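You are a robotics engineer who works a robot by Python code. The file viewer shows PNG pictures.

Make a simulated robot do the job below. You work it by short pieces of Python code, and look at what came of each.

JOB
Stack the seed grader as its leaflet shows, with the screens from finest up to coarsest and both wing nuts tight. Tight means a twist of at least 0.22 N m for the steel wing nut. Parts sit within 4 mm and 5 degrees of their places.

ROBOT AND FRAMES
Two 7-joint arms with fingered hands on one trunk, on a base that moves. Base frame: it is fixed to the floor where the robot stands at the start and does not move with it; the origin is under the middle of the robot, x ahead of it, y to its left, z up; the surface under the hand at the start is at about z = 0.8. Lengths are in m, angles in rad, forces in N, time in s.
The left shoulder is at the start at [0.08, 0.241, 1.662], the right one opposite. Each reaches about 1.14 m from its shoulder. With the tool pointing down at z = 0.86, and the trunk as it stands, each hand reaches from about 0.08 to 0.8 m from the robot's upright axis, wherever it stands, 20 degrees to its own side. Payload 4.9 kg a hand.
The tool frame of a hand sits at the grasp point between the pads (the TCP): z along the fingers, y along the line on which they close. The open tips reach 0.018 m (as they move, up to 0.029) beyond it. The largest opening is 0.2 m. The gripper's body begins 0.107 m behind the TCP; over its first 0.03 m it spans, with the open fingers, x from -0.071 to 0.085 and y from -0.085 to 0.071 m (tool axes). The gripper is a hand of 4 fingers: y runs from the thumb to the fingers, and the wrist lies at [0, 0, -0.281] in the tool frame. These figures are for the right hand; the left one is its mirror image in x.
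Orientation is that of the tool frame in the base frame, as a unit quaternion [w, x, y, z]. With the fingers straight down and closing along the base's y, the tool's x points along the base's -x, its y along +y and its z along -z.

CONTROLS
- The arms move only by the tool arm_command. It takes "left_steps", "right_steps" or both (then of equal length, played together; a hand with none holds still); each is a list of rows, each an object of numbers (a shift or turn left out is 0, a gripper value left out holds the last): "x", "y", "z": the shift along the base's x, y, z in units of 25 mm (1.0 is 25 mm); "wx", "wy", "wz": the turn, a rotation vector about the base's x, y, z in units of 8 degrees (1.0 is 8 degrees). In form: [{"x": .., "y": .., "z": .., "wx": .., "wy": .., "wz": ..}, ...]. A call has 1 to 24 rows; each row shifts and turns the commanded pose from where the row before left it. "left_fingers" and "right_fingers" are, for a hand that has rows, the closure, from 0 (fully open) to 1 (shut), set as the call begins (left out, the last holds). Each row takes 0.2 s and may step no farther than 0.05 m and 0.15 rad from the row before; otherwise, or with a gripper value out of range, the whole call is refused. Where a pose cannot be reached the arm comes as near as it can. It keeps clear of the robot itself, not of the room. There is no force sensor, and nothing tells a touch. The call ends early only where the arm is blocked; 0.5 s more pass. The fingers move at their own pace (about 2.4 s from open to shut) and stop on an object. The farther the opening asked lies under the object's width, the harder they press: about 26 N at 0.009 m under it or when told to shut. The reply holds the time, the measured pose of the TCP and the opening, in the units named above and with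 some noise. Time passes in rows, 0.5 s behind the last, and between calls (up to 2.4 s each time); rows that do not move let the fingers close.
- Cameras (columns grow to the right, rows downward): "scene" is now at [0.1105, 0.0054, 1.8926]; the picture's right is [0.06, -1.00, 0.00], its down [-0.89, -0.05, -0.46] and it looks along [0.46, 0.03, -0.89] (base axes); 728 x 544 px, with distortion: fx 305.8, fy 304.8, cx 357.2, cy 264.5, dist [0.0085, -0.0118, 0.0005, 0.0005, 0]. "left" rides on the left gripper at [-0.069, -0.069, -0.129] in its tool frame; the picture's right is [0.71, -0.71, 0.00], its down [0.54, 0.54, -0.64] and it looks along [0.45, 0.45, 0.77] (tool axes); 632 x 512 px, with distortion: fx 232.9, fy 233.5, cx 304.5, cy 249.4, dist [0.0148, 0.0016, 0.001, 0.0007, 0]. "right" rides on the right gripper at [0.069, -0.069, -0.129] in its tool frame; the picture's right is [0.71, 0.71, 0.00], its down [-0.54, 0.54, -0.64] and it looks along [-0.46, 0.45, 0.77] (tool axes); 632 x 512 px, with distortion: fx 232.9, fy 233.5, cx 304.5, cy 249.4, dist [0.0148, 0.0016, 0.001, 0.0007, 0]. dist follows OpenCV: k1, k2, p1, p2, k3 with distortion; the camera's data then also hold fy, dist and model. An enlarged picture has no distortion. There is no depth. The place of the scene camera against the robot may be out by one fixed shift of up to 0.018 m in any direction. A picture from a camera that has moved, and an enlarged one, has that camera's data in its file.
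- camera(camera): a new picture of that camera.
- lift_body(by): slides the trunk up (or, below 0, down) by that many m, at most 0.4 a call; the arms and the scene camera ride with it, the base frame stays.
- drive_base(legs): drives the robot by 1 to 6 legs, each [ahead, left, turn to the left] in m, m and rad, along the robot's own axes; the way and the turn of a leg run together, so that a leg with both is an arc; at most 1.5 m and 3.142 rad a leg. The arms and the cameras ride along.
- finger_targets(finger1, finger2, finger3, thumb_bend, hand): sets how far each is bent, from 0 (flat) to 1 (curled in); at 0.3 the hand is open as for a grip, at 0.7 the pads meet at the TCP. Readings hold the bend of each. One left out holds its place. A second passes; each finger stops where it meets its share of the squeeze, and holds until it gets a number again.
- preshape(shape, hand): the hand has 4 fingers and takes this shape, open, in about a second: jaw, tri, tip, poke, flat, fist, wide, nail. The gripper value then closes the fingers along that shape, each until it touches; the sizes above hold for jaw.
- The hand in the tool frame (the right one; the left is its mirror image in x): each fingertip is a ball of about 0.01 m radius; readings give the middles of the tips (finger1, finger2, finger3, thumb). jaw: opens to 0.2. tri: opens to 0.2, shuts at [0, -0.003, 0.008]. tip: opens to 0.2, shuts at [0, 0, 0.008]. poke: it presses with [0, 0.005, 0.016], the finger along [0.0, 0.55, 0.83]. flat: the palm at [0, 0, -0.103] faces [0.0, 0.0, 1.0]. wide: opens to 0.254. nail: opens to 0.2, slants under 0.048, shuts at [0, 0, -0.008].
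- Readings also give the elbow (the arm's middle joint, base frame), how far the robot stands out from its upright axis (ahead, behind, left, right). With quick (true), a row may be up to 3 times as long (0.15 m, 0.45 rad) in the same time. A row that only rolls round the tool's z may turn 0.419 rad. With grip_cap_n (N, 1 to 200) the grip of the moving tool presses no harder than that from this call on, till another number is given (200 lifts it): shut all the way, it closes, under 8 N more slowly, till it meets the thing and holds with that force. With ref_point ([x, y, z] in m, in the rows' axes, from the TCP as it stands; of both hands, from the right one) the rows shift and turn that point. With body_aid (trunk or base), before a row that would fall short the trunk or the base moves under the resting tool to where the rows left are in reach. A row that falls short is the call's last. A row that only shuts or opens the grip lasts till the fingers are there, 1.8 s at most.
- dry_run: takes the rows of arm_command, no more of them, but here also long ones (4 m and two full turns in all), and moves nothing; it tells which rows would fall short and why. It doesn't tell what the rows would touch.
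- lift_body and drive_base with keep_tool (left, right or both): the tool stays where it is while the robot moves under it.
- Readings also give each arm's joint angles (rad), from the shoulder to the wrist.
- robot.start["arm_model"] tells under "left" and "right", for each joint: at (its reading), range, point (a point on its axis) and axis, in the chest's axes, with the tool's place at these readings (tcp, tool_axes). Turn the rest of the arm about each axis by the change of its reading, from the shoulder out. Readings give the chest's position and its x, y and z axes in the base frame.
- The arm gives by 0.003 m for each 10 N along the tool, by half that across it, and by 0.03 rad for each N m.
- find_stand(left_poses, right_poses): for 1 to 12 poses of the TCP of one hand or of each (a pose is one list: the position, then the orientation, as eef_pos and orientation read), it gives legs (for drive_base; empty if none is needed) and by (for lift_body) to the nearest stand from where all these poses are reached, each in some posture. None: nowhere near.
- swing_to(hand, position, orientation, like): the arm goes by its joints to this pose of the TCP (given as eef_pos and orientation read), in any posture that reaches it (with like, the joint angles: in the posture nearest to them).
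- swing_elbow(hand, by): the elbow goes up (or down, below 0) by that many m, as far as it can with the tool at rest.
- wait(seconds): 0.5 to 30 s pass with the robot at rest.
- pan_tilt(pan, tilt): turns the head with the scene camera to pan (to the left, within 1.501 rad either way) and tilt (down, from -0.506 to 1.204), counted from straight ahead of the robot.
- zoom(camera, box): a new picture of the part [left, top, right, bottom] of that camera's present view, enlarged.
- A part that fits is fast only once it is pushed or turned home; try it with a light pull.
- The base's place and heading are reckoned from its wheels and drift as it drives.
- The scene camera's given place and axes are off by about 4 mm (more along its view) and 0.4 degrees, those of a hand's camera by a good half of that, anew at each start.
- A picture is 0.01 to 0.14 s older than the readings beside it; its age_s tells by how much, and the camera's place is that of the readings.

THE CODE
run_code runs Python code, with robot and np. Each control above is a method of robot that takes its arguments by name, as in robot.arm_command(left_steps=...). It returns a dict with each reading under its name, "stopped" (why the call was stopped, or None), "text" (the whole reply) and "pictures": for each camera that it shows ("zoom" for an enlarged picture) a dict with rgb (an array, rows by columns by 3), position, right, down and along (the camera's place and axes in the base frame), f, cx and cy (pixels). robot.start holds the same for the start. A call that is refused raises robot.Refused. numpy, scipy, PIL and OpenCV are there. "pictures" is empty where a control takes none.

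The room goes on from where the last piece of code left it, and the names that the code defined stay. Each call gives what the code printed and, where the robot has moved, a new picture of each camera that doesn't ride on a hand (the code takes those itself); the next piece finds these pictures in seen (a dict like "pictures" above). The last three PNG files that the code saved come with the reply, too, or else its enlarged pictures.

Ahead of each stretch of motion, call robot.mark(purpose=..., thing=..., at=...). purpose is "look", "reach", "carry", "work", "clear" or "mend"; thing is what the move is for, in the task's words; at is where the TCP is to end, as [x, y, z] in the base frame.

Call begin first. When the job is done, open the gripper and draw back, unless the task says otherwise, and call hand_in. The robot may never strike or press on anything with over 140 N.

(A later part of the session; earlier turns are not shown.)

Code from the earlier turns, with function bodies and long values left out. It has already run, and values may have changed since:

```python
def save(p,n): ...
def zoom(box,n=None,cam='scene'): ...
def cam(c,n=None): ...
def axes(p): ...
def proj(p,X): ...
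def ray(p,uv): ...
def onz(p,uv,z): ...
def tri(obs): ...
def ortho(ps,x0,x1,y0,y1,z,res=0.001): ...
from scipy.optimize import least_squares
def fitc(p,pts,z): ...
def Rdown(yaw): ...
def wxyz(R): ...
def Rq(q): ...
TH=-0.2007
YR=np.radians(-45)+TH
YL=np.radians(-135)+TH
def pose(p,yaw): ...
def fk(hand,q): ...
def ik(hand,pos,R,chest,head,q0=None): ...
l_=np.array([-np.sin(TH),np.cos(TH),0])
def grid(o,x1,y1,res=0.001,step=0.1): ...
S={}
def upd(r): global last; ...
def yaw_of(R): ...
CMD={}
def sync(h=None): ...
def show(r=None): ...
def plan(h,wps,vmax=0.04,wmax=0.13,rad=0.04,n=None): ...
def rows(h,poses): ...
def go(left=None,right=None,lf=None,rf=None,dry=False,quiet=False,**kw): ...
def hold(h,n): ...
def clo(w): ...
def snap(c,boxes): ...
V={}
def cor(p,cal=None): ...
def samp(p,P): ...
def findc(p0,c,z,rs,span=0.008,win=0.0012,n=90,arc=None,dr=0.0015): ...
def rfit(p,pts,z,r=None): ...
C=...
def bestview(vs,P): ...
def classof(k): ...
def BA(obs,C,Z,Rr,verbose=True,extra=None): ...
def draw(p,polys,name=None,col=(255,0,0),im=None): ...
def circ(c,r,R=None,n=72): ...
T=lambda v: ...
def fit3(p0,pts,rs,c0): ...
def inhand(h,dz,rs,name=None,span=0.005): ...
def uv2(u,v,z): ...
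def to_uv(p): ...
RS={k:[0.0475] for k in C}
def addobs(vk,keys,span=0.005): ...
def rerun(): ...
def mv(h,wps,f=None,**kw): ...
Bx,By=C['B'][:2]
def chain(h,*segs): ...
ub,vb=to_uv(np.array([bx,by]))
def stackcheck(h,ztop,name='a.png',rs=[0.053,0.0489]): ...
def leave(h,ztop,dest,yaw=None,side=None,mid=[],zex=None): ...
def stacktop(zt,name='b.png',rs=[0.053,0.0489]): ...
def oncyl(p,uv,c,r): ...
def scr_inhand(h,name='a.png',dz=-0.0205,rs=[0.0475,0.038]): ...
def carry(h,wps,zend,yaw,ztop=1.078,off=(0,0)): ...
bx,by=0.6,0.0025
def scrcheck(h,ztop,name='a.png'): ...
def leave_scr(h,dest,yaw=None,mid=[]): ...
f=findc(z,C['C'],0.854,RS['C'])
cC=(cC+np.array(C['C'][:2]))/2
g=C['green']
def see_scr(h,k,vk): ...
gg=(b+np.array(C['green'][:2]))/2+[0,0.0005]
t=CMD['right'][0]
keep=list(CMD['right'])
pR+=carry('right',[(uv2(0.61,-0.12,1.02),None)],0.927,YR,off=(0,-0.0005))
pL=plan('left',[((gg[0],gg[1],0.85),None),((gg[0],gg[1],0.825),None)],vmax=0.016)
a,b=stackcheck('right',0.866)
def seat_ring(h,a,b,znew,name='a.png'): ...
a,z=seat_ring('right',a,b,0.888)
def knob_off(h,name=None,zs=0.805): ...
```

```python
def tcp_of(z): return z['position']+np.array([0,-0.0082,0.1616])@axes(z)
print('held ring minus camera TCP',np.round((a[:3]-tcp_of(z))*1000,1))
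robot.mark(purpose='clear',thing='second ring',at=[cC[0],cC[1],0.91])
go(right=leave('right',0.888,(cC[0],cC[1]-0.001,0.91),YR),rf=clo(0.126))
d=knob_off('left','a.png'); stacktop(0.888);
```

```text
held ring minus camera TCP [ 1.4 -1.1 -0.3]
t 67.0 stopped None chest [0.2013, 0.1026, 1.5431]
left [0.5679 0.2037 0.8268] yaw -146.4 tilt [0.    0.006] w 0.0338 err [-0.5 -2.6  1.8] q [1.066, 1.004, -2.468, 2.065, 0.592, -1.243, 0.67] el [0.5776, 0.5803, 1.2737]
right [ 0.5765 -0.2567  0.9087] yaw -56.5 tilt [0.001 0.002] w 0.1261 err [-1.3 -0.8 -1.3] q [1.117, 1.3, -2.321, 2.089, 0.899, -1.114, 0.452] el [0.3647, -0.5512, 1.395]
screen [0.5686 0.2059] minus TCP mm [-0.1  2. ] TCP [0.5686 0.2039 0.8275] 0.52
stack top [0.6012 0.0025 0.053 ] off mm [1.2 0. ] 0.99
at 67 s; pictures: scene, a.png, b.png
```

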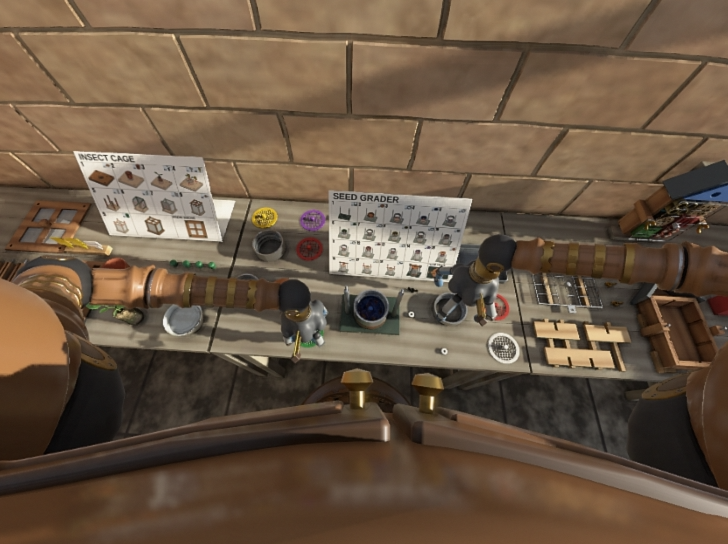

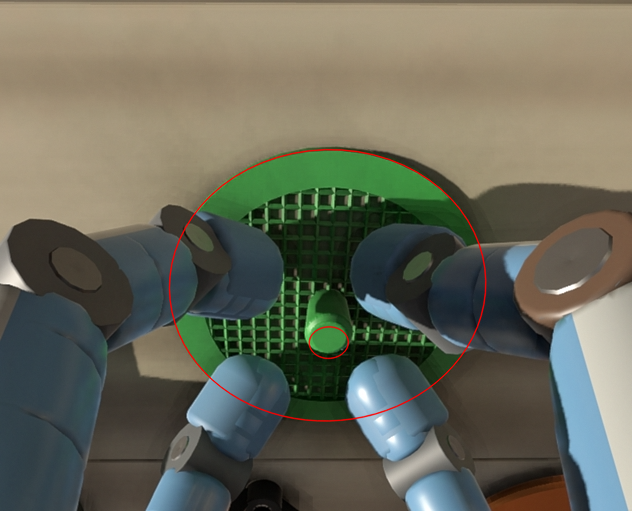

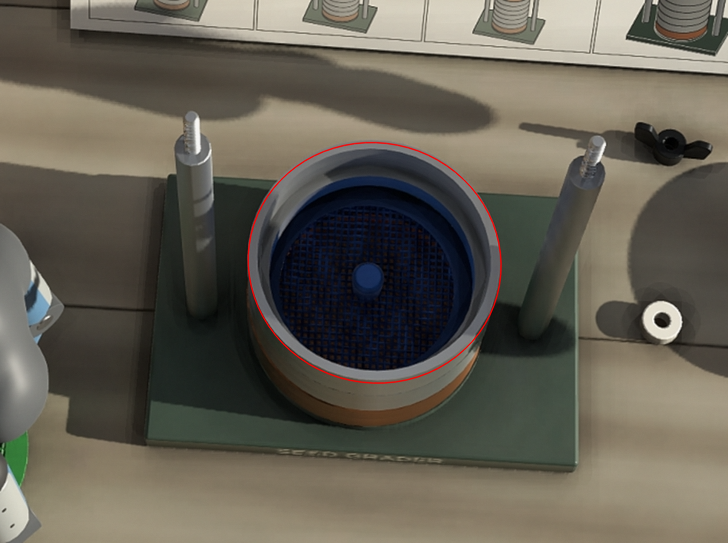

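```python
def see_ring(h,c,zt,name=None):
    z=snap(h,[[200,95,410,270]])[0]; f=findc(z,c,zt,[0.053,0.0489],span=0.006,dr=0.0005); a,q=rfit(z,f[3][0],zt,0.053)
    print('ring',a[:2],'vs',np.round((a[:2]-c[:2])*1000,1),round(q,2),'free r',rfit(z,f[3][0],zt)[0][2].round(4))
    if name: draw(z,[circ([a[0],a[1],zt],0.053)],name)
    return a[:2]
cC2=see_ring('right',cC,0.832)
robot.mark(purpose='carry',thing='green screen',at=[bx,by,0.894])
t=CMD['left'][0]+[0.0003,0.0025,-0.0015]
go(left=[(t,CMD['left'][1])]*3,lf=1.0,grip_cap_n=14,quiet=True); print(S['left']['w'],S['left']['tips'])
def lift_then(h,dz,fn):
    t=CMD[h][0]; P=[(t+[0,0,dz*0.35],CMD[h][1]),(t+[0,0,dz],CMD[h][1])]
    keep=list(CMD[h]); CMD[h]=list(P[-1]); P+=fn(); CMD[h]=keep; return P
pL=lift_then('left',0.025,lambda:carry('left',[(uv2(0.53,0.315,0.98),None)],0.932,YL,ztop=1.072,off=(0.0003,0.001)))
cc=(cC2+cC)/2
pR=plan('right',[((cc[0],cc[1],0.87),None),((cc[0],cc[1],0.832),None)],vmax=0.016)
go(pL,pR)
a,b=scrcheck('left',0.888)
```

```text
ring [ 0.5777 -0.2547] vs [-0.1  0.3] 0.81 free r 0.0527
0.0078 [[-0.0144 -0.0005  0.0091]
 [-0.0004  0.0157  0.0092]
 [ 0.0163  0.001   0.0085]
 [-0.0004 -0.015   0.0089]]
t 73.2 stopped None chest [0.2012, 0.1016, 1.5419]
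left [0.5992 0.0032 0.9333] yaw -146.4 tilt [0.    0.006] w 0.0093 err [-1.1 -0.3  1.3] q [0.525, 0.983, -2.014, 2.004, 0.855, -1.484, 0.866] el [0.6793, 0.406, 1.2828]
right [ 0.5784 -0.2545  0.8334] yaw -56.5 tilt [0.001 0.002] w 0.1261 err [0.7 0.3 1.4] q [1.082, 1.19, -2.386, 1.922, 0.827, -1.035, 0.429] el [0.3676, -0.525, 1.3495]
held [ 0.5981  0.0005  0.9136 -0.0038  0.0035] 0.49 [0.5994 0.0004] below [0.5997 0.0006] 0.71 shift mm [1.6 0.1] [0.3 0.2] by TCP [ 0.8 -0.7]
at 73 s; pictures: scene, a.png
```

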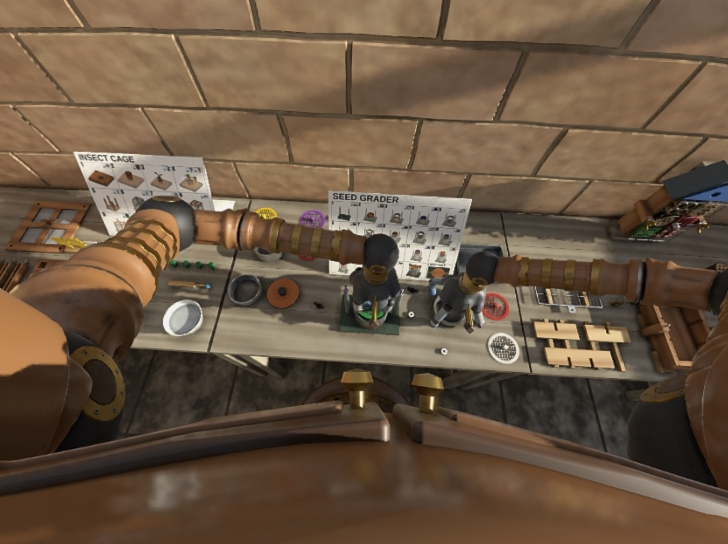

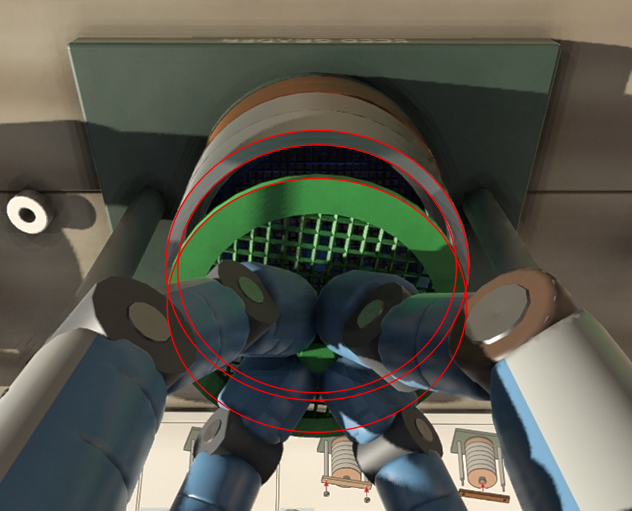

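```python
def seat_scr(h,a,b,ztop,name='a.png'):
    t=CMD[h][0]+np.r_[b-a[:2],0]
    mv(h,[((t[0],t[1],ztop+0.029),None),((t[0],t[1],ztop+0.005),None)],vmax=0.011)
    z=snap(h,[[190,100,420,300]])[0]; c=tcp_of(z)
    draw(z,[circ([bx,by,ztop],0.0489),circ([bx,by,ztop-0.0145],0.0377)],name); print('TCP by camera',c)
seat_scr('left',a+[-0.0004,0],b,0.888)
```

```text
t 74.5 stopped None chest [0.2012, 0.1016, 1.5418]
left [0.6002 0.0031 0.8934] yaw -146.5 tilt [-0.004  0.007] w 0.0093 err [-0.8 -0.6  0.4] q [0.527, 0.946, -2.054, 1.927, 0.813, -1.426, 0.836] el [0.6668, 0.4024, 1.2636]
right [ 0.5784 -0.2545  0.8333] yaw -56.5 tilt [0.001 0.002] w 0.1261 err [0.7 0.3 1.3] q [1.082, 1.19, -2.386, 1.922, 0.827, -1.035, 0.429] el [0.3676, -0.525, 1.3495]
TCP by camera [0.6002 0.003  0.8944]
at 75 s; pictures: scene, a.png
```

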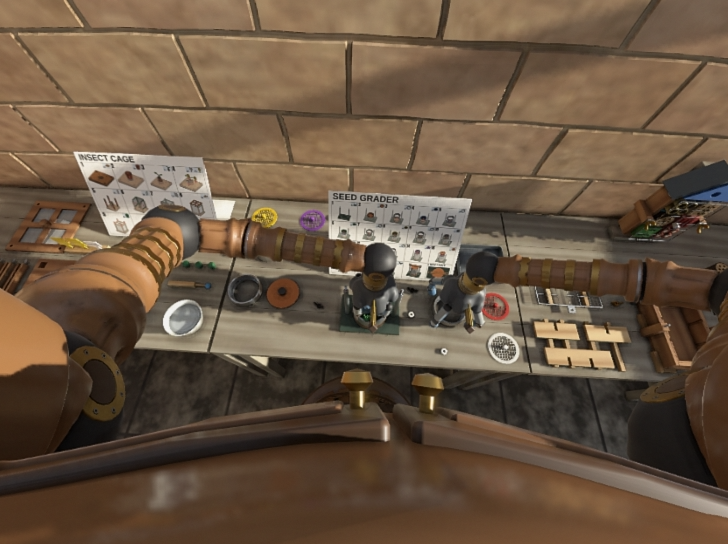

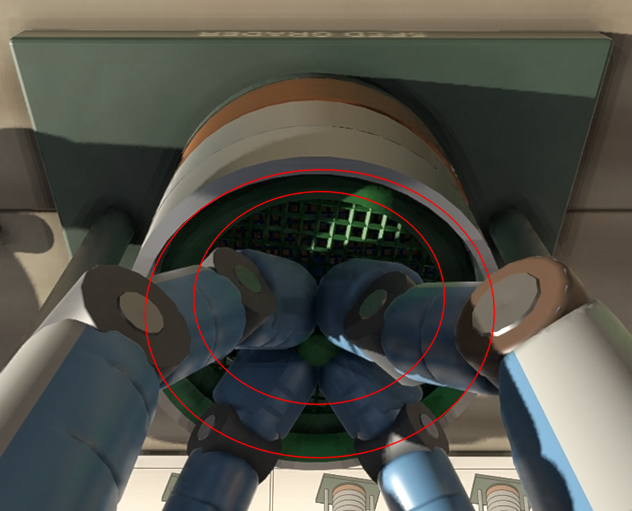

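```python
y_=C['yellow']
robot.mark(purpose='reach',thing='yellow screen',at=[y_[0],y_[1],0.825])
pL=leave_scr('left',(y_[0],y_[1],0.905),YL,mid=[(uv2(0.70,0.45,1.04),None),(uv2(0.90,0.535,0.96),None)])
print(len(pL)); go(left=pL,lf=clo(0.034))
b,z=see_scr('left','yellow','l10'); save(z,'a.png'); yy=b
z=stacktop(0.888,None); draw(z,[circ([bx+0.001,by,0.888],0.053),circ([bx+0.001,by,0.874],0.0377)],'b.png')
a,z=inhand('right',0.0,[0.053,0.0489]); print(np.round((a[:3]-tcp_of(z))*1000,1))
```

```text
23
t 81.2 stopped None chest [0.203, 0.1014, 1.5405]
left [1.0398 0.3391 0.9048] yaw -146.3 tilt [-0.004  0.005] w 0.0336 err [ 0.7 -2.6 -0.2] q [0.742, 1.175, -1.813, 0.997, 1.342, -1.166, -0.431] el [0.6922, 0.4984, 1.361]
right [ 0.5784 -0.2541  0.8334] yaw -56.5 tilt [0.001 0.002] w 0.1261 err [0.7 0.7 1.4] q [1.086, 1.192, -2.386, 1.925, 0.826, -1.035, 0.429] el [0.3668, -0.5257, 1.3487]
yellow [1.0388 0.3404] vs [-0.3 -1.4] 0.93
stack top [0.6012 0.0025 0.053 ] off mm [ 1.2 -0. ] 0.94
in hand: centre [ 0.5776 -0.2551  0.8309] rel [-0.8 -1.  -2.5] tilt [ 0.0029 -0.0001] q 0.95
[-0.5 -2.2 -2.3]
at 81 s; pictures: scene, a.png, b.png
```

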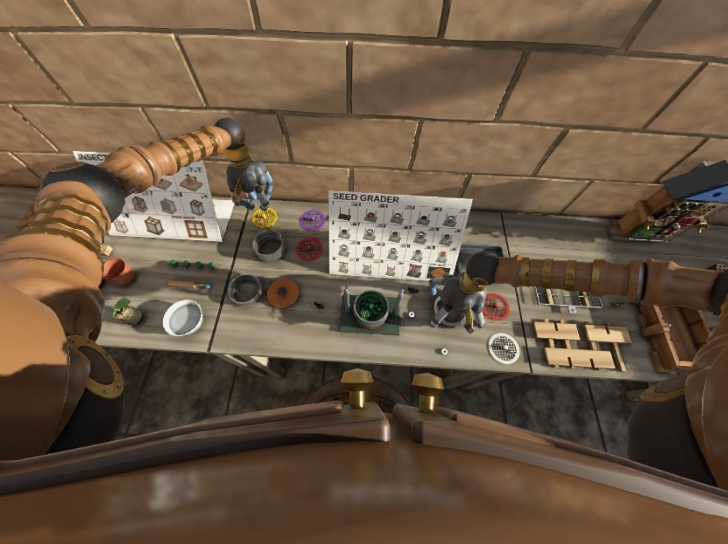

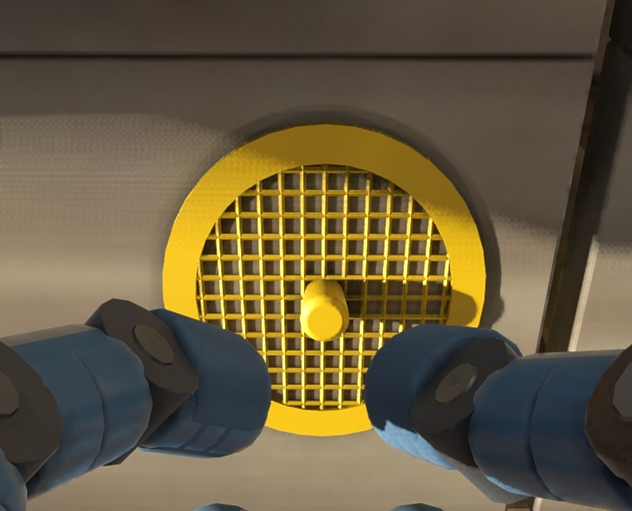

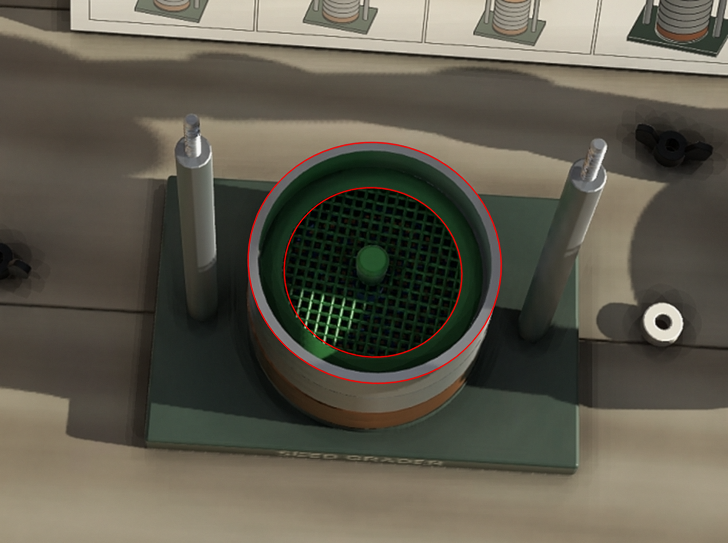

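```python
robot.mark(purpose='carry',thing='third ring',at=[bx,by,0.910])
t=CMD['right'][0]+[0,-0.0008,-0.0018]
go(right=[(t,CMD['right'][1])]*2,rf=clo(0.09),grip_cap_n=16,quiet=True); print(S['right']['w'])
pR=lift_then('right',0.03,lambda:carry('right',[(uv2(0.61,-0.12,1.01),None)],0.949,YR,off=(0.0003,-0.0005)))
d=yy-tcp_of(V['l10'][0])[:2]; print(d); t=CMD['left'][0][:2]+d
pL=plan('left',[((t[0],t[1],0.85),None),((t[0],t[1],0.825),None)],vmax=0.016)
go(pL,pR)
a,b=stackcheck('right',0.888)
```

```text
0.1022
[0.0006 0.0014]
t 87.0 stopped None chest [0.2042, 0.1055, 1.5416]
left [1.04   0.3425 0.8253] yaw -146.2 tilt [-0.004  0.005] w 0.0336 err [ 0.3 -0.6  0.3] q [0.63, 1.072, -1.798, 0.738, 1.363, -1.061, -0.56] el [0.6927, 0.4489, 1.3182]
right [0.5991 0.0015 0.9501] yaw -56.5 tilt [0. 0.] w 0.0898 err [-1.2 -0.5  1.1] q [0.55, 1.161, -2.112, 2.096, 0.927, -1.36, 0.946] el [0.5441, -0.3947, 1.3428]
held [ 0.6031 -0.0036  0.9495  0.0025  0.0069] 0.34 below [0.601 0.003] 0.48 shift needed mm [-2.   6.6]
at 87 s; pictures: scene, a.png
```

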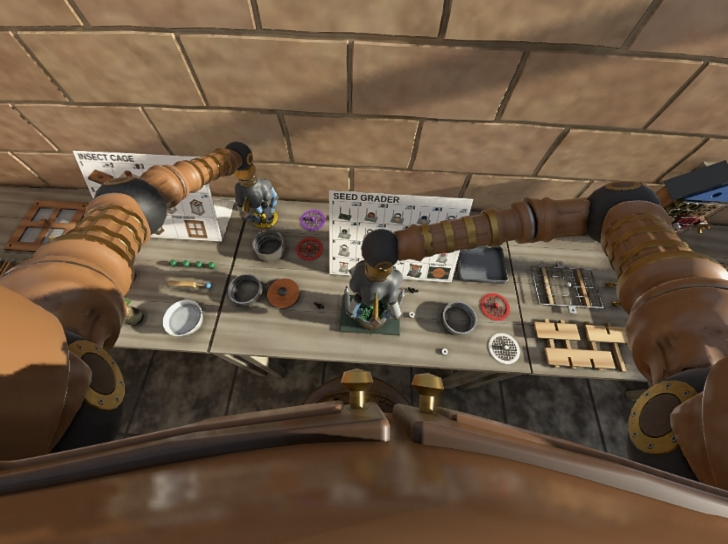

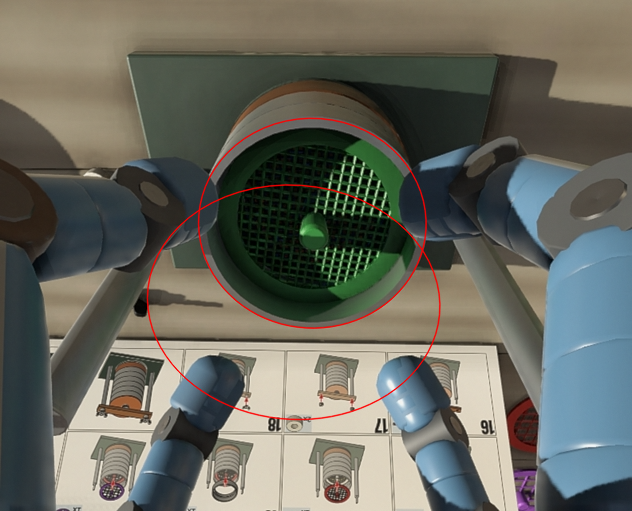

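```python
zs=snap('scene',[[405,275,525,365]])[0]; save(zs,'a.png')
p=cam('right','b.png'); print(S['right']['tips'],last['right_bend'])
c0=onz(cor(zs),(330,255),0.832); print(c0)
f=findc(zs,c0,0.832,[0.053,0.0489],span=0.012); print(f[:3]); draw(zs,[circ([f[0][0],f[0][1],0.832],0.053)],'c.png');
```

```text
[[ 0.0545  0.0012  0.0082]
 [ 0.0006  0.0553  0.0085]
 [-0.0544 -0.0004  0.0086]
 [-0.0003 -0.0548  0.0077]] [0.52, 0.52, 0.52, 0.52]
[ 0.5446 -0.2716  0.832 ]
(array([ 0.5451, -0.2736]), np.float64(0.0), np.float64(0.637499681231837))
at 87 s; pictures: a.png, b.png, c.png
```

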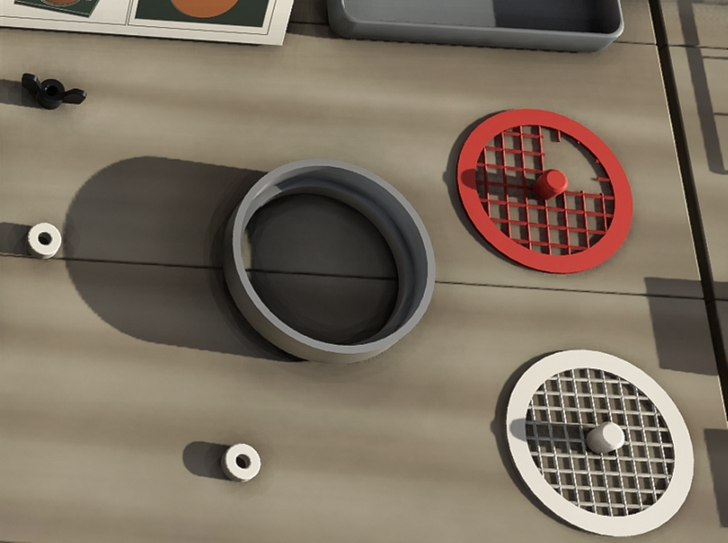

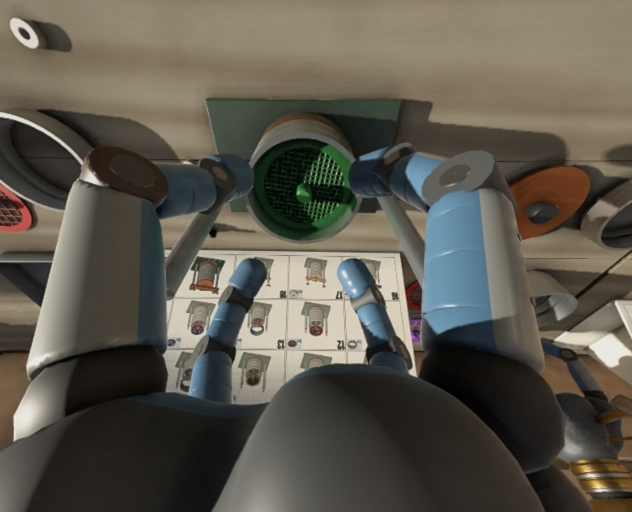

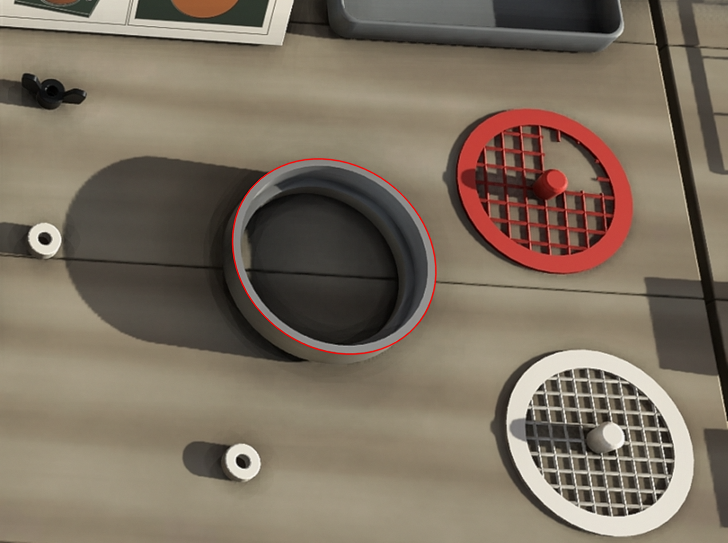

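```python
cD=rfit(zs,f[3][0],0.832,0.053)[0][:2]; print(cD)
robot.mark(purpose='mend',thing='third ring, which slipped',at=[cD[0],cD[1],0.828])
t=CMD['right'][0]
P=chain('right',([(t*[1,1,0]-0.03*l_+[0,0,0.965],None),(t*[1,1,0]-0.165*l_+[0,0,0.967],None),((cD[0],cD[1],0.895),YR)],{}))
go(right=P,rf=clo(0.126))
z=snap('right',[[200,95,410,270]])[0]; f=findc(z,cD,0.832,[0.053,0.0489],span=0.006,dr=0.0005); a,q=fit3(z,f[3],[0.053,0.0489],np.r_[f[0],0.832]); print(a,q,tcp_of(z))
draw(z,[circ(a[:3],0.053)],'a.png');
```

```text
[ 0.5453 -0.2736]
t 90.0 stopped None chest [0.2028, 0.1018, 1.5425]
left [1.0389 0.341  0.8258] yaw -146.3 tilt [-0.004  0.005] w 0.0336 err [-0.8 -2.1  0.8] q [0.623, 1.068, -1.796, 0.724, 1.367, -1.059, -0.569] el [0.6911, 0.4482, 1.3188]
right [ 0.5465 -0.2747  0.8959] yaw -56.5 tilt [0.001 0.002] w 0.1256 err [ 1.2 -1.1  0.9] q [1.133, 1.349, -2.417, 2.108, 0.848, -1.026, 0.497] el [0.3546, -0.5622, 1.4123]
[ 0.5447 -0.2747  0.8317  0.0005  0.0011] 0.9772727272727273 [ 0.5452 -0.2735  0.8971]
at 90 s; pictures: scene, a.png
```

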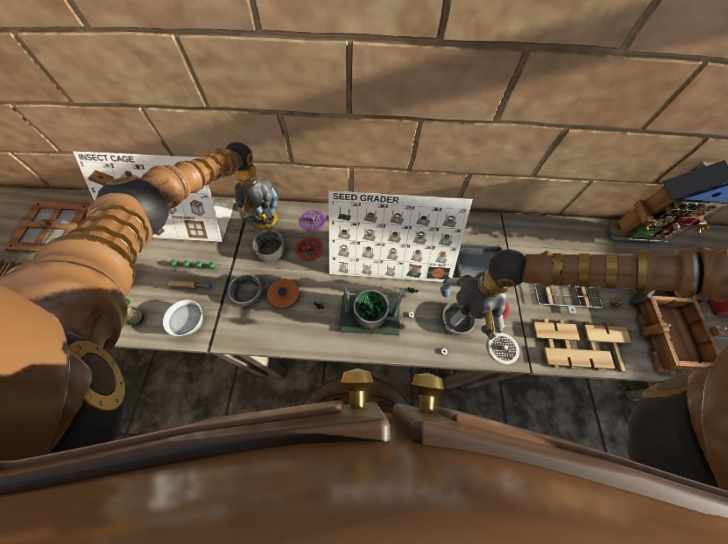

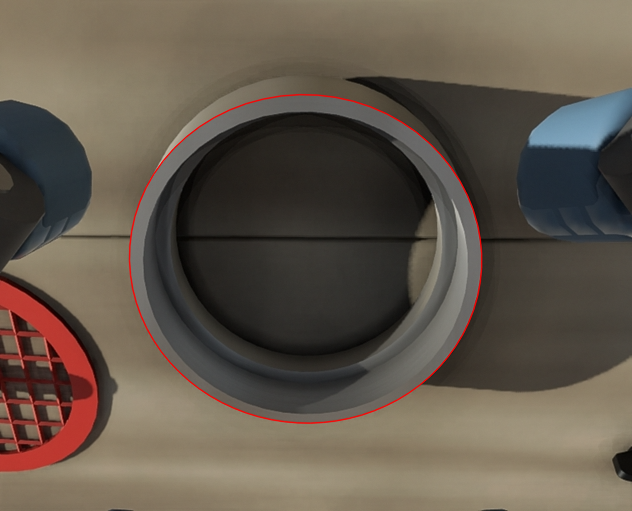

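```python
d=a[:2]-tcp_of(z)[:2]; t=CMD['right'][0][:2]+d*0.7
mv('right',[((t[0],t[1],0.85),None),((t[0],t[1],0.828),None)],vmax=0.016,quiet=True)
go(right=hold('right',4),rf=clo(0.08),grip_cap_n=200,quiet=True); print(S['right']['w'],S['right']['tips'])
a,z=inhand('right',0.003,[0.053,0.0489]); print(np.round((a[:3]-tcp_of(z))*1000,1))
mv('right',[((t[0],t[1],0.865),None)],vmax=0.014); print(S['right']['tips'])
a,z=inhand('right',0.003,[0.053,0.0489],'a.png'); print(np.round((a[:3]-tcp_of(z))*1000,1))
```

```text
0.0978 [[ 0.0586 -0.0003  0.008 ]
 [ 0.0002  0.059   0.0082]
 [-0.0582  0.      0.0077]
 [ 0.     -0.0578  0.0084]]
in hand: centre [ 0.5456 -0.2749  0.8318] rel [ 0.8 -2.2  4.1] tilt [ 0.0009 -0.0029] q 0.94
[ 1.6 -1.1  2.3]
t 94.8 stopped None chest [0.2028, 0.1018, 1.5421]
left [1.0388 0.341  0.8257] yaw -146.3 tilt [-0.004  0.005] w 0.0336 err [-0.9 -2.1  0.7] q [0.623, 1.07, -1.796, 0.726, 1.367, -1.059, -0.567] el [0.693, 0.4448, 1.3204]
right [ 0.5453 -0.2734  0.865 ] yaw -56.5 tilt [0.001 0.002] w 0.0978 err [0.3 1.  0. ] q [1.182, 1.258, -2.414, 2.049, 0.808, -1.056, 0.431] el [0.3301, -0.5498, 1.3747]
[[ 0.0586 -0.0003  0.008 ]
 [ 0.0002  0.059   0.0082]
 [-0.0582  0.      0.0077]
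 [ 0.     -0.0578  0.0084]]
in hand: centre [ 0.5462 -0.2734  0.8688] rel [0.9 0.  3.8] tilt [ 0.0006 -0.0018] q 0.9
[ 1.6 -1.1  2.3]
at 95 s; pictures: scene, a.png
```

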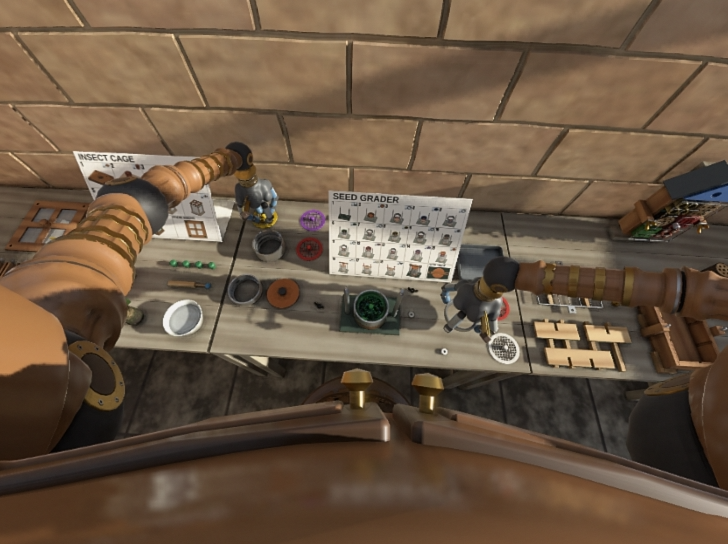

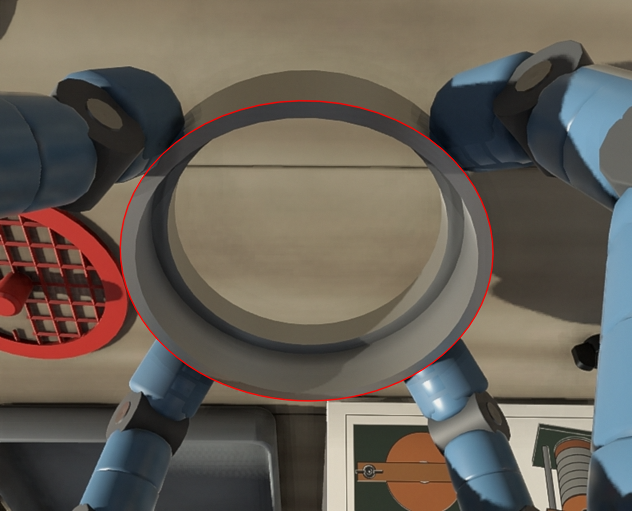

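```python
def carry(h,wps,zend,yaw,ztop=1.078,off=(0,0),v=0.032):
    sg=1 if h=='left' else -1; x,y=bx+off[0],by+off[1]
    return chain(h,(wps+[(uv2(ub,vb+sg*0.165,ztop-0.004),None),(uv2(ub,vb+sg*0.11,ztop+0.005),None),(uv2(ub,vb+sg*0.02,ztop+0.005),None),((x,y,ztop-0.004),yaw)],dict(vmax=v)),([((x,y,zend),None)],dict(vmax=0.028)))
robot.mark(purpose='carry',thing='third ring',at=[bx,by,0.907])
go(right=carry('right',[(uv2(0.588,-0.12,1.01),None)],0.946,YR,off=(0.0003,-0.0003)))
def stackcheck(h,ztop,name='a.png',rs=[0.053,0.0489],dz=0.003):
    z2=snap(h,[[170,70,440,340]])[0]; c=tcp_of(z2)+[0,0,dz]
    f=findc(z2,c,c[2],rs,span=0.005); a,q=fit3(z2,f[3],rs,np.r_[f[0],c[2]])
    f2=findc(z2,[bx,by],ztop,rs,span=0.004,dr=0.0,arc=(np.pi+TH-1.3,np.pi+TH+1.3)); p=cor(z2)
    ds=[onz(p,e,ztop)[:,:2] for e in f2[3]]
    g=lambda b:np.concatenate([(np.linalg.norm(d-b,axis=1)-r)*1000 for d,r in zip(ds,rs)])
    b=least_squares(g,f2[0],loss='cauchy',f_scale=0.15,x_scale=0.001).x
    print('held',a,round(q,2),'rel',np.round((a[:3]-tcp_of(z2))*1000,1),'below',b,np.mean(abs(g(b))<0.3).round(2),'shift needed mm',np.round((b-a[:2])*1000,1))
    draw(z2,[circ(a[:3],rs[0]),circ([b[0],b[1],ztop],rs[0])],name)
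    return a,b
a,b=stackcheck('right',0.888)
```

```text
t 100.0 stopped None chest [0.2029, 0.1037, 1.5417]
left [1.0395 0.3419 0.825 ] yaw -146.3 tilt [-0.004  0.005] w 0.0336 err [-0.2 -1.2  0. ] q [0.627, 1.07, -1.798, 0.733, 1.365, -1.061, -0.564] el [0.692, 0.4485, 1.3188]
right [0.6004 0.0035 0.9479] yaw -56.5 tilt [0. 0.] w 0.0977 err [0.1 1.3 1.9] q [0.562, 1.133, -2.103, 2.087, 0.911, -1.379, 0.925] el [0.5351, -0.395, 1.3352]
held [ 0.6015  0.003   0.951   0.0025 -0.0006] 0.91 rel [ 1.8 -1.1  2.2] below [0.6009 0.003 ] 0.76 shift needed mm [-0.6  0. ]
at 100 s; pictures: scene, a.png
```

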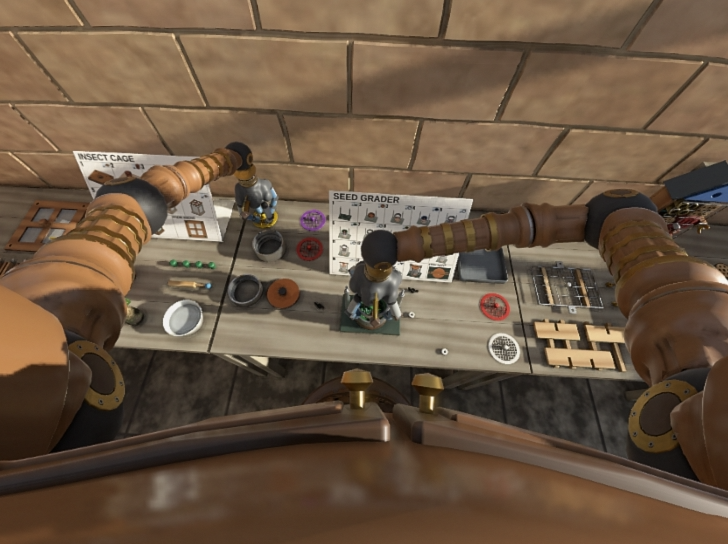

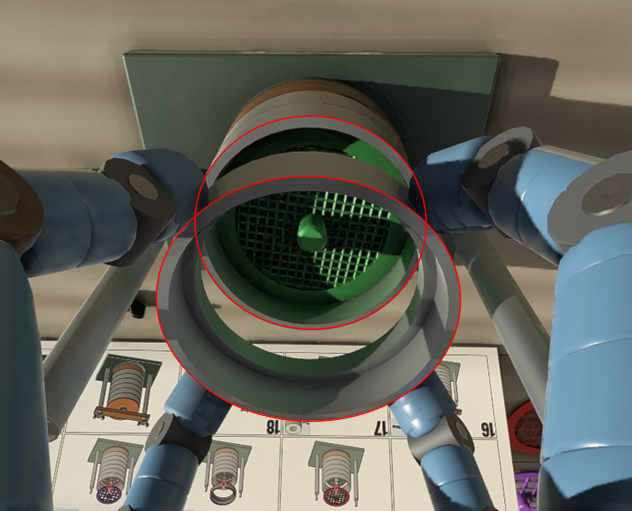

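```python
def seat_ring(h,a,b,znew,name='a.png',dz=0.003):
    t=CMD[h][0]+np.r_[b-a[:2],0]
    mv(h,[((t[0],t[1],znew-dz+0.018),None),((t[0],t[1],znew-dz-0.002),None)],vmax=0.011)
    return inhand(h,dz,[0.053,0.0489],name)
a,z=seat_ring('right',a,b,0.910)
print(np.round((a[:3]-tcp_of(z))*1000,1))
d=knob_off('left','b.png')
```

```text
t 101.3 stopped None chest [0.203, 0.104, 1.5432]
left [1.0395 0.342  0.8254] yaw -146.3 tilt [-0.004  0.005] w 0.0336 err [-0.2 -1.1  0.4] q [0.625, 1.07, -1.796, 0.728, 1.365, -1.059, -0.567] el [0.6931, 0.4453, 1.3207]
right [0.5987 0.0024 0.9088] yaw -56.5 tilt [0. 0.] w 0.0978 err [-1.   0.2  3.8] q [0.557, 1.091, -2.152, 2.012, 0.864, -1.326, 0.908] el [0.5288, -0.3884, 1.3196]
in hand: centre [0.5998 0.0014 0.911 ] rel [ 1.1 -1.   2.2] tilt [0.002  0.0004] q 0.94
[ 1.7 -1.1  2.5]
screen [1.0382 0.3422] minus TCP mm [ 0.9 -1.3] TCP [1.0372 0.3436 0.8273] 0.74
at 101 s; pictures: scene, a.png, b.png
```

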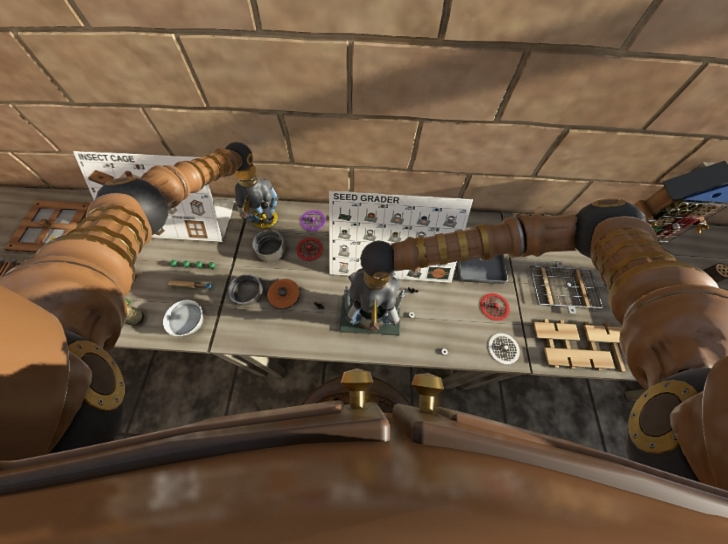

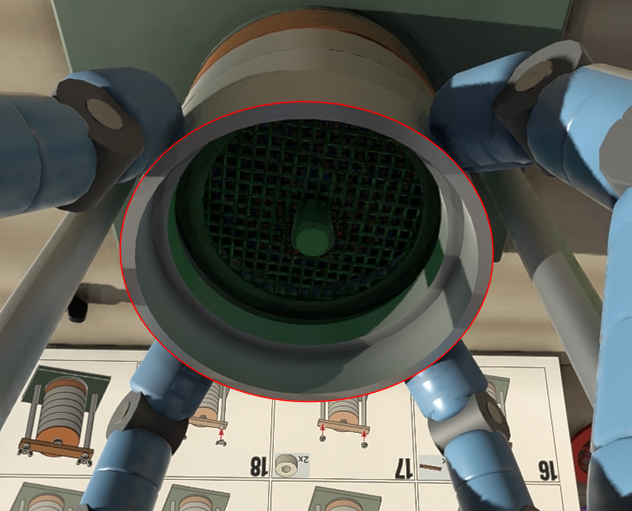

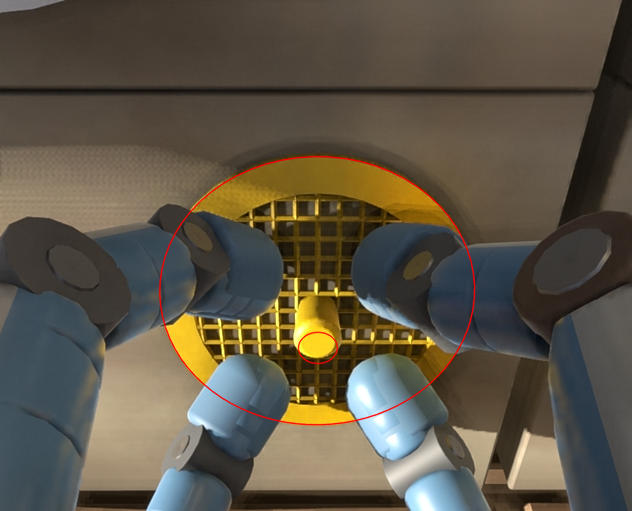

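```python
w_=C['white']
robot.mark(purpose='clear',thing='third ring; on to the white screen',at=[w_[0],w_[1],0.905])
pR=leave('right',0.910,(w_[0],w_[1],0.905),YR)
t=CMD['left'][0]
pL=hold('left',7)+plan('left',[((t[0],t[1],0.875),None)],vmax=0.014)
go(pL,pR,lf=1.0,rf=clo(0.126),grip_cap_n=20)
print(S['left']['tips']); a=scr_inhand('left',rs=[0.0475,0.0377]); stacktop(0.910);
```

```text
t 106.4 stopped None chest [0.202, 0.1027, 1.5398]
left [1.04   0.3425 0.8758] yaw -146.3 tilt [-0.004  0.005] w 0.0078 err [ 0.3 -0.6  0.8] q [0.705, 1.145, -1.826, 0.902, 1.361, -1.121, -0.48] el [0.6944, 0.4841, 1.3492]
right [ 0.4371 -0.3923  0.9078] yaw -56.5 tilt [0.001 0.002] w 0.1264 err [ 0.6 -0.3  2.8] q [1.524, 1.459, -2.508, 2.171, 0.82, -0.925, 0.176] el [0.1826, -0.5876, 1.4591]
[[-0.0128  0.0001  0.0067]
 [-0.0001  0.0142  0.0082]
 [ 0.0148  0.      0.0076]
 [ 0.0004 -0.0131  0.0086]]
screen: centre [1.0396 0.3418 0.8542] rel [ -0.4  -0.7 -21.6] tilt [-0.012  0.017] q 0.51
stack top [0.6005 0.002  0.053 ] off mm [ 0.5 -0.5] 0.97
at 106 s; pictures: scene, a.png, b.png
```

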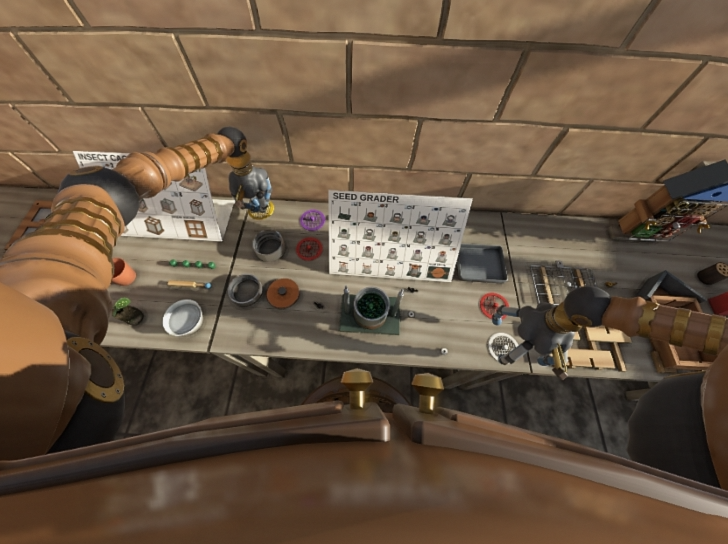

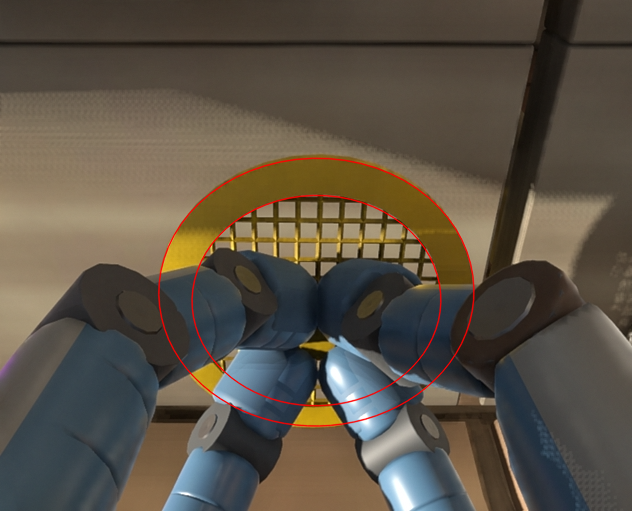

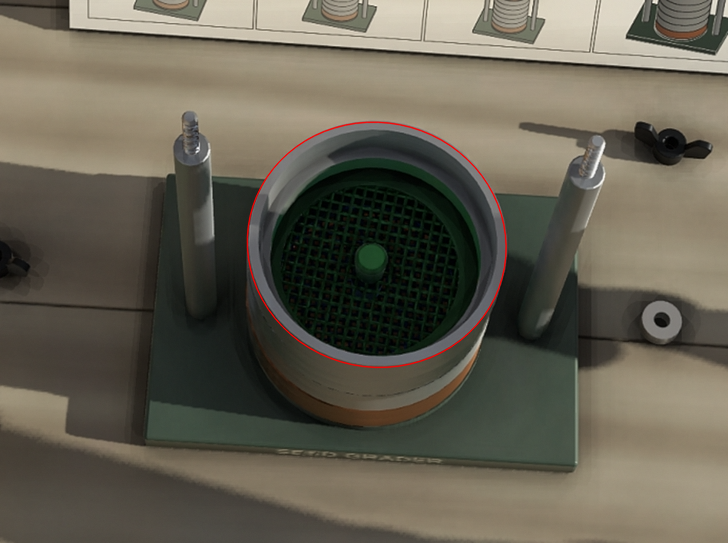

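```python
b,z=see_scr('right','white','r11'); save(z,'b.png')
RO=np.array([0.0016,-0.0011])  # middle of the right fingers against the camera's TCP, at yaw YR
d=b-tcp_of(z)[:2]-RO; t=CMD['right'][0][:2]+d*0.7; print(d)
pR=plan('right',[((t[0],t[1],0.85),None),((t[0],t[1],0.824),None)],vmax=0.012)
robot.mark(purpose='carry',thing='yellow screen',at=[bx,by,0.916])
pL=carry('left',[(uv2(0.94,0.54,0.925),None),(uv2(0.72,0.44,1.04),None)],0.954,YL,ztop=1.072,off=(0.0006,0.001),v=0.035)
print(len(pL)); go(pL,pR,rf=clo(0.034))
a,b=scrcheck('left',0.910)
```

```text
white [ 0.4347 -0.3931] vs [-1.8 -1.1] 0.96
[-0.0009  0.001 ]
27
t 112.8 stopped None chest [0.2016, 0.1005, 1.5414]
left [0.5997 0.0017 0.9551] yaw -146.4 tilt [-0.002  0.006] w 0.0074 err [-0.9 -1.8  1.1] q [0.522, 1.007, -1.988, 2.04, 0.887, -1.511, 0.88] el [0.6862, 0.4058, 1.2887]
right [ 0.4353 -0.3914  0.8253] yaw -56.5 tilt [0.001 0.002] w 0.0341 err [-0.5 -0.1  1.3] q [1.51, 1.307, -2.566, 1.991, 0.744, -0.883, 0.148] el [0.1896, -0.5719, 1.3907]
held [0.5999 0.0003 0.9351 0.0133 0.0242] 0.5 [0.6002 0.0004] below [0.6006 0.0005] 0.78 shift mm [0.7 0.2] [0.3 0.1] by TCP [0.3 0.8]
at 113 s; pictures: scene, b.png, a.png
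```

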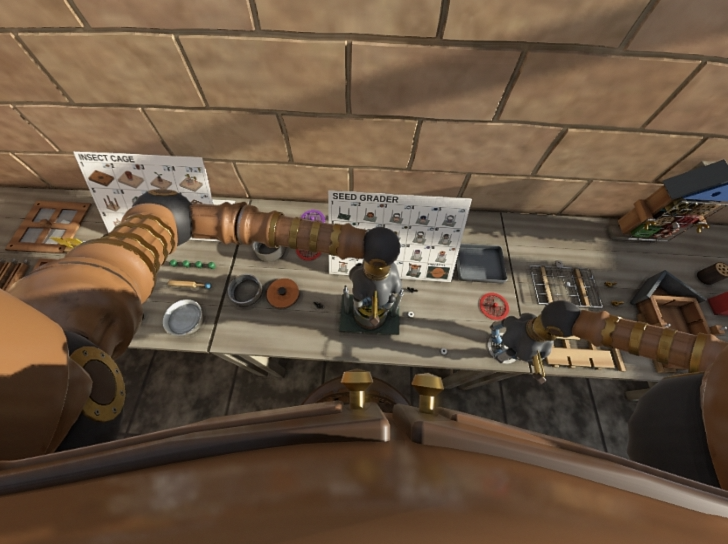

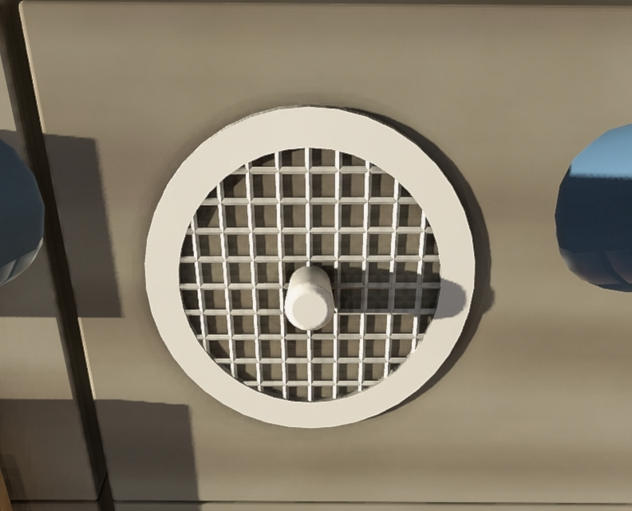

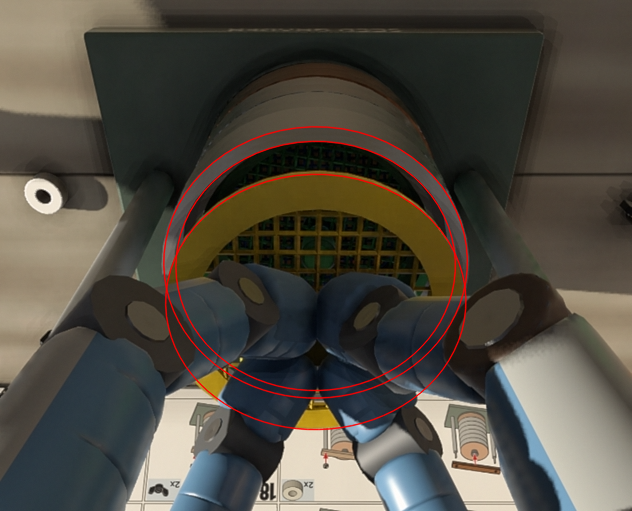

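```python
seat_scr('left',a,b,0.910)
```

```text
t 114.3 stopped None chest [0.2013, 0.1006, 1.5416]
left [0.5994 0.0029 0.9179] yaw -146.3 tilt [-0.002  0.006] w 0.008 err [-1.5 -0.7  2.9] q [0.52, 0.979, -2.035, 1.97, 0.846, -1.45, 0.859] el [0.6793, 0.4032, 1.2786]
right [ 0.4352 -0.3914  0.8253] yaw -56.5 tilt [0.001 0.002] w 0.0341 err [-0.6 -0.1  1.3] q [1.51, 1.307, -2.566, 1.991, 0.744, -0.883, 0.148] el [0.1896, -0.5719, 1.3907]
TCP by camera [0.599  0.0026 0.9183]
at 114 s; pictures: scene, a.png
```

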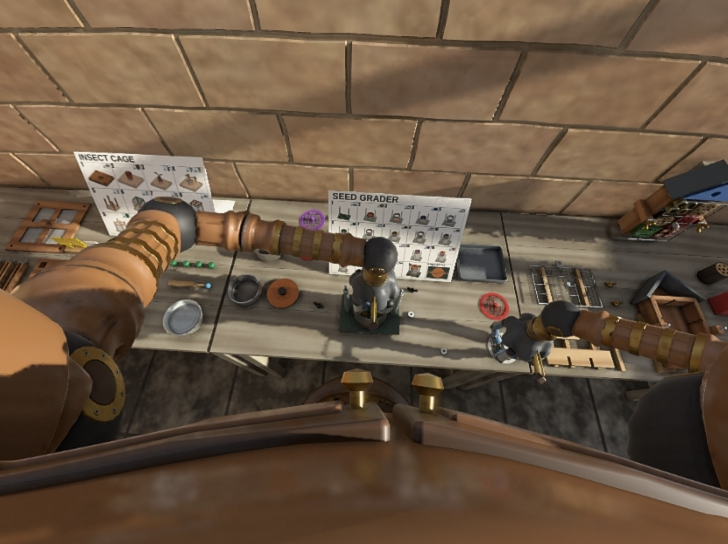

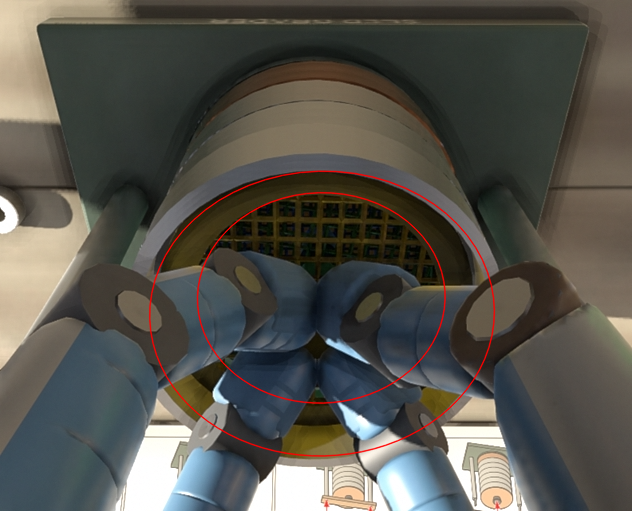

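```python
robot.mark(purpose='reach',thing='fourth ring',at=[Bx,By,0.829])
go(left=leave_scr('left',(Bx,By+0.001,0.93),YL,mid=[(uv2(0.63,0.47,1.01),None)]),lf=clo(0.034))
def see_ring(h,c,zt,name=None):
    z=snap(h,[[200,85,410,260]])[0]; rs=[0.053,0.0489]; p=cor(z)
    f=findc(z,c,zt,rs,span=0.006,dr=0.0,arc=(np.pi+TH-1.6,np.pi+TH+1.6))
    ds=[onz(p,e,zt)[:,:2] for e in f[3]]
    g=lambda b:np.concatenate([(np.linalg.norm(d-b,axis=1)-r)*1000 for d,r in zip(ds,rs)])
    b=least_squares(g,f[0],loss='cauchy',f_scale=0.15,x_scale=0.001).x
    print('ring',b,'vs',np.round((b-c[:2])*1000,1),np.mean(abs(g(b))<0.3).round(2),'minus TCP',np.round((b-tcp_of(z)[:2])*1000,1))
    if name: draw(z,[circ([b[0],b[1],zt],0.053)],name)
    return b,b-tcp_of(z)[:2]
b,d=see_ring('left',np.array([Bx,By]),0.832,'a.png')
z=stacktop(0.910,None); draw(z,[circ([bx+0.001,by,0.910],0.053),circ([bx+0.001,by,0.896],0.0377)],'b.png');
```

```text
t 120.1 stopped None chest [0.1991, 0.1036, 1.544]
left [0.7408 0.4033 0.931 ] yaw -146.4 tilt [-0.004  0.005] w 0.0355 err [2.6 0.5 1. ] q [1.354, 1.316, -2.213, 1.997, 1.025, -1.138, 0.07] el [0.526, 0.7002, 1.4073]
right [ 0.4359 -0.3893  0.8271] yaw -56.5 tilt [0.001 0.002] w 0.0341 err [0.1 2.  3.1] q [1.51, 1.304, -2.566, 1.984, 0.747, -0.88, 0.145] el [0.1912, -0.5687, 1.392]
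ring [0.7379 0.4016] vs [-0.3 -0.2] 0.93 minus TCP [-0.5 -1.4]
stack top [0.6007 0.002  0.053 ] off mm [ 0.7 -0.5] 0.97
at 120 s; pictures: scene, a.png, b.png
```

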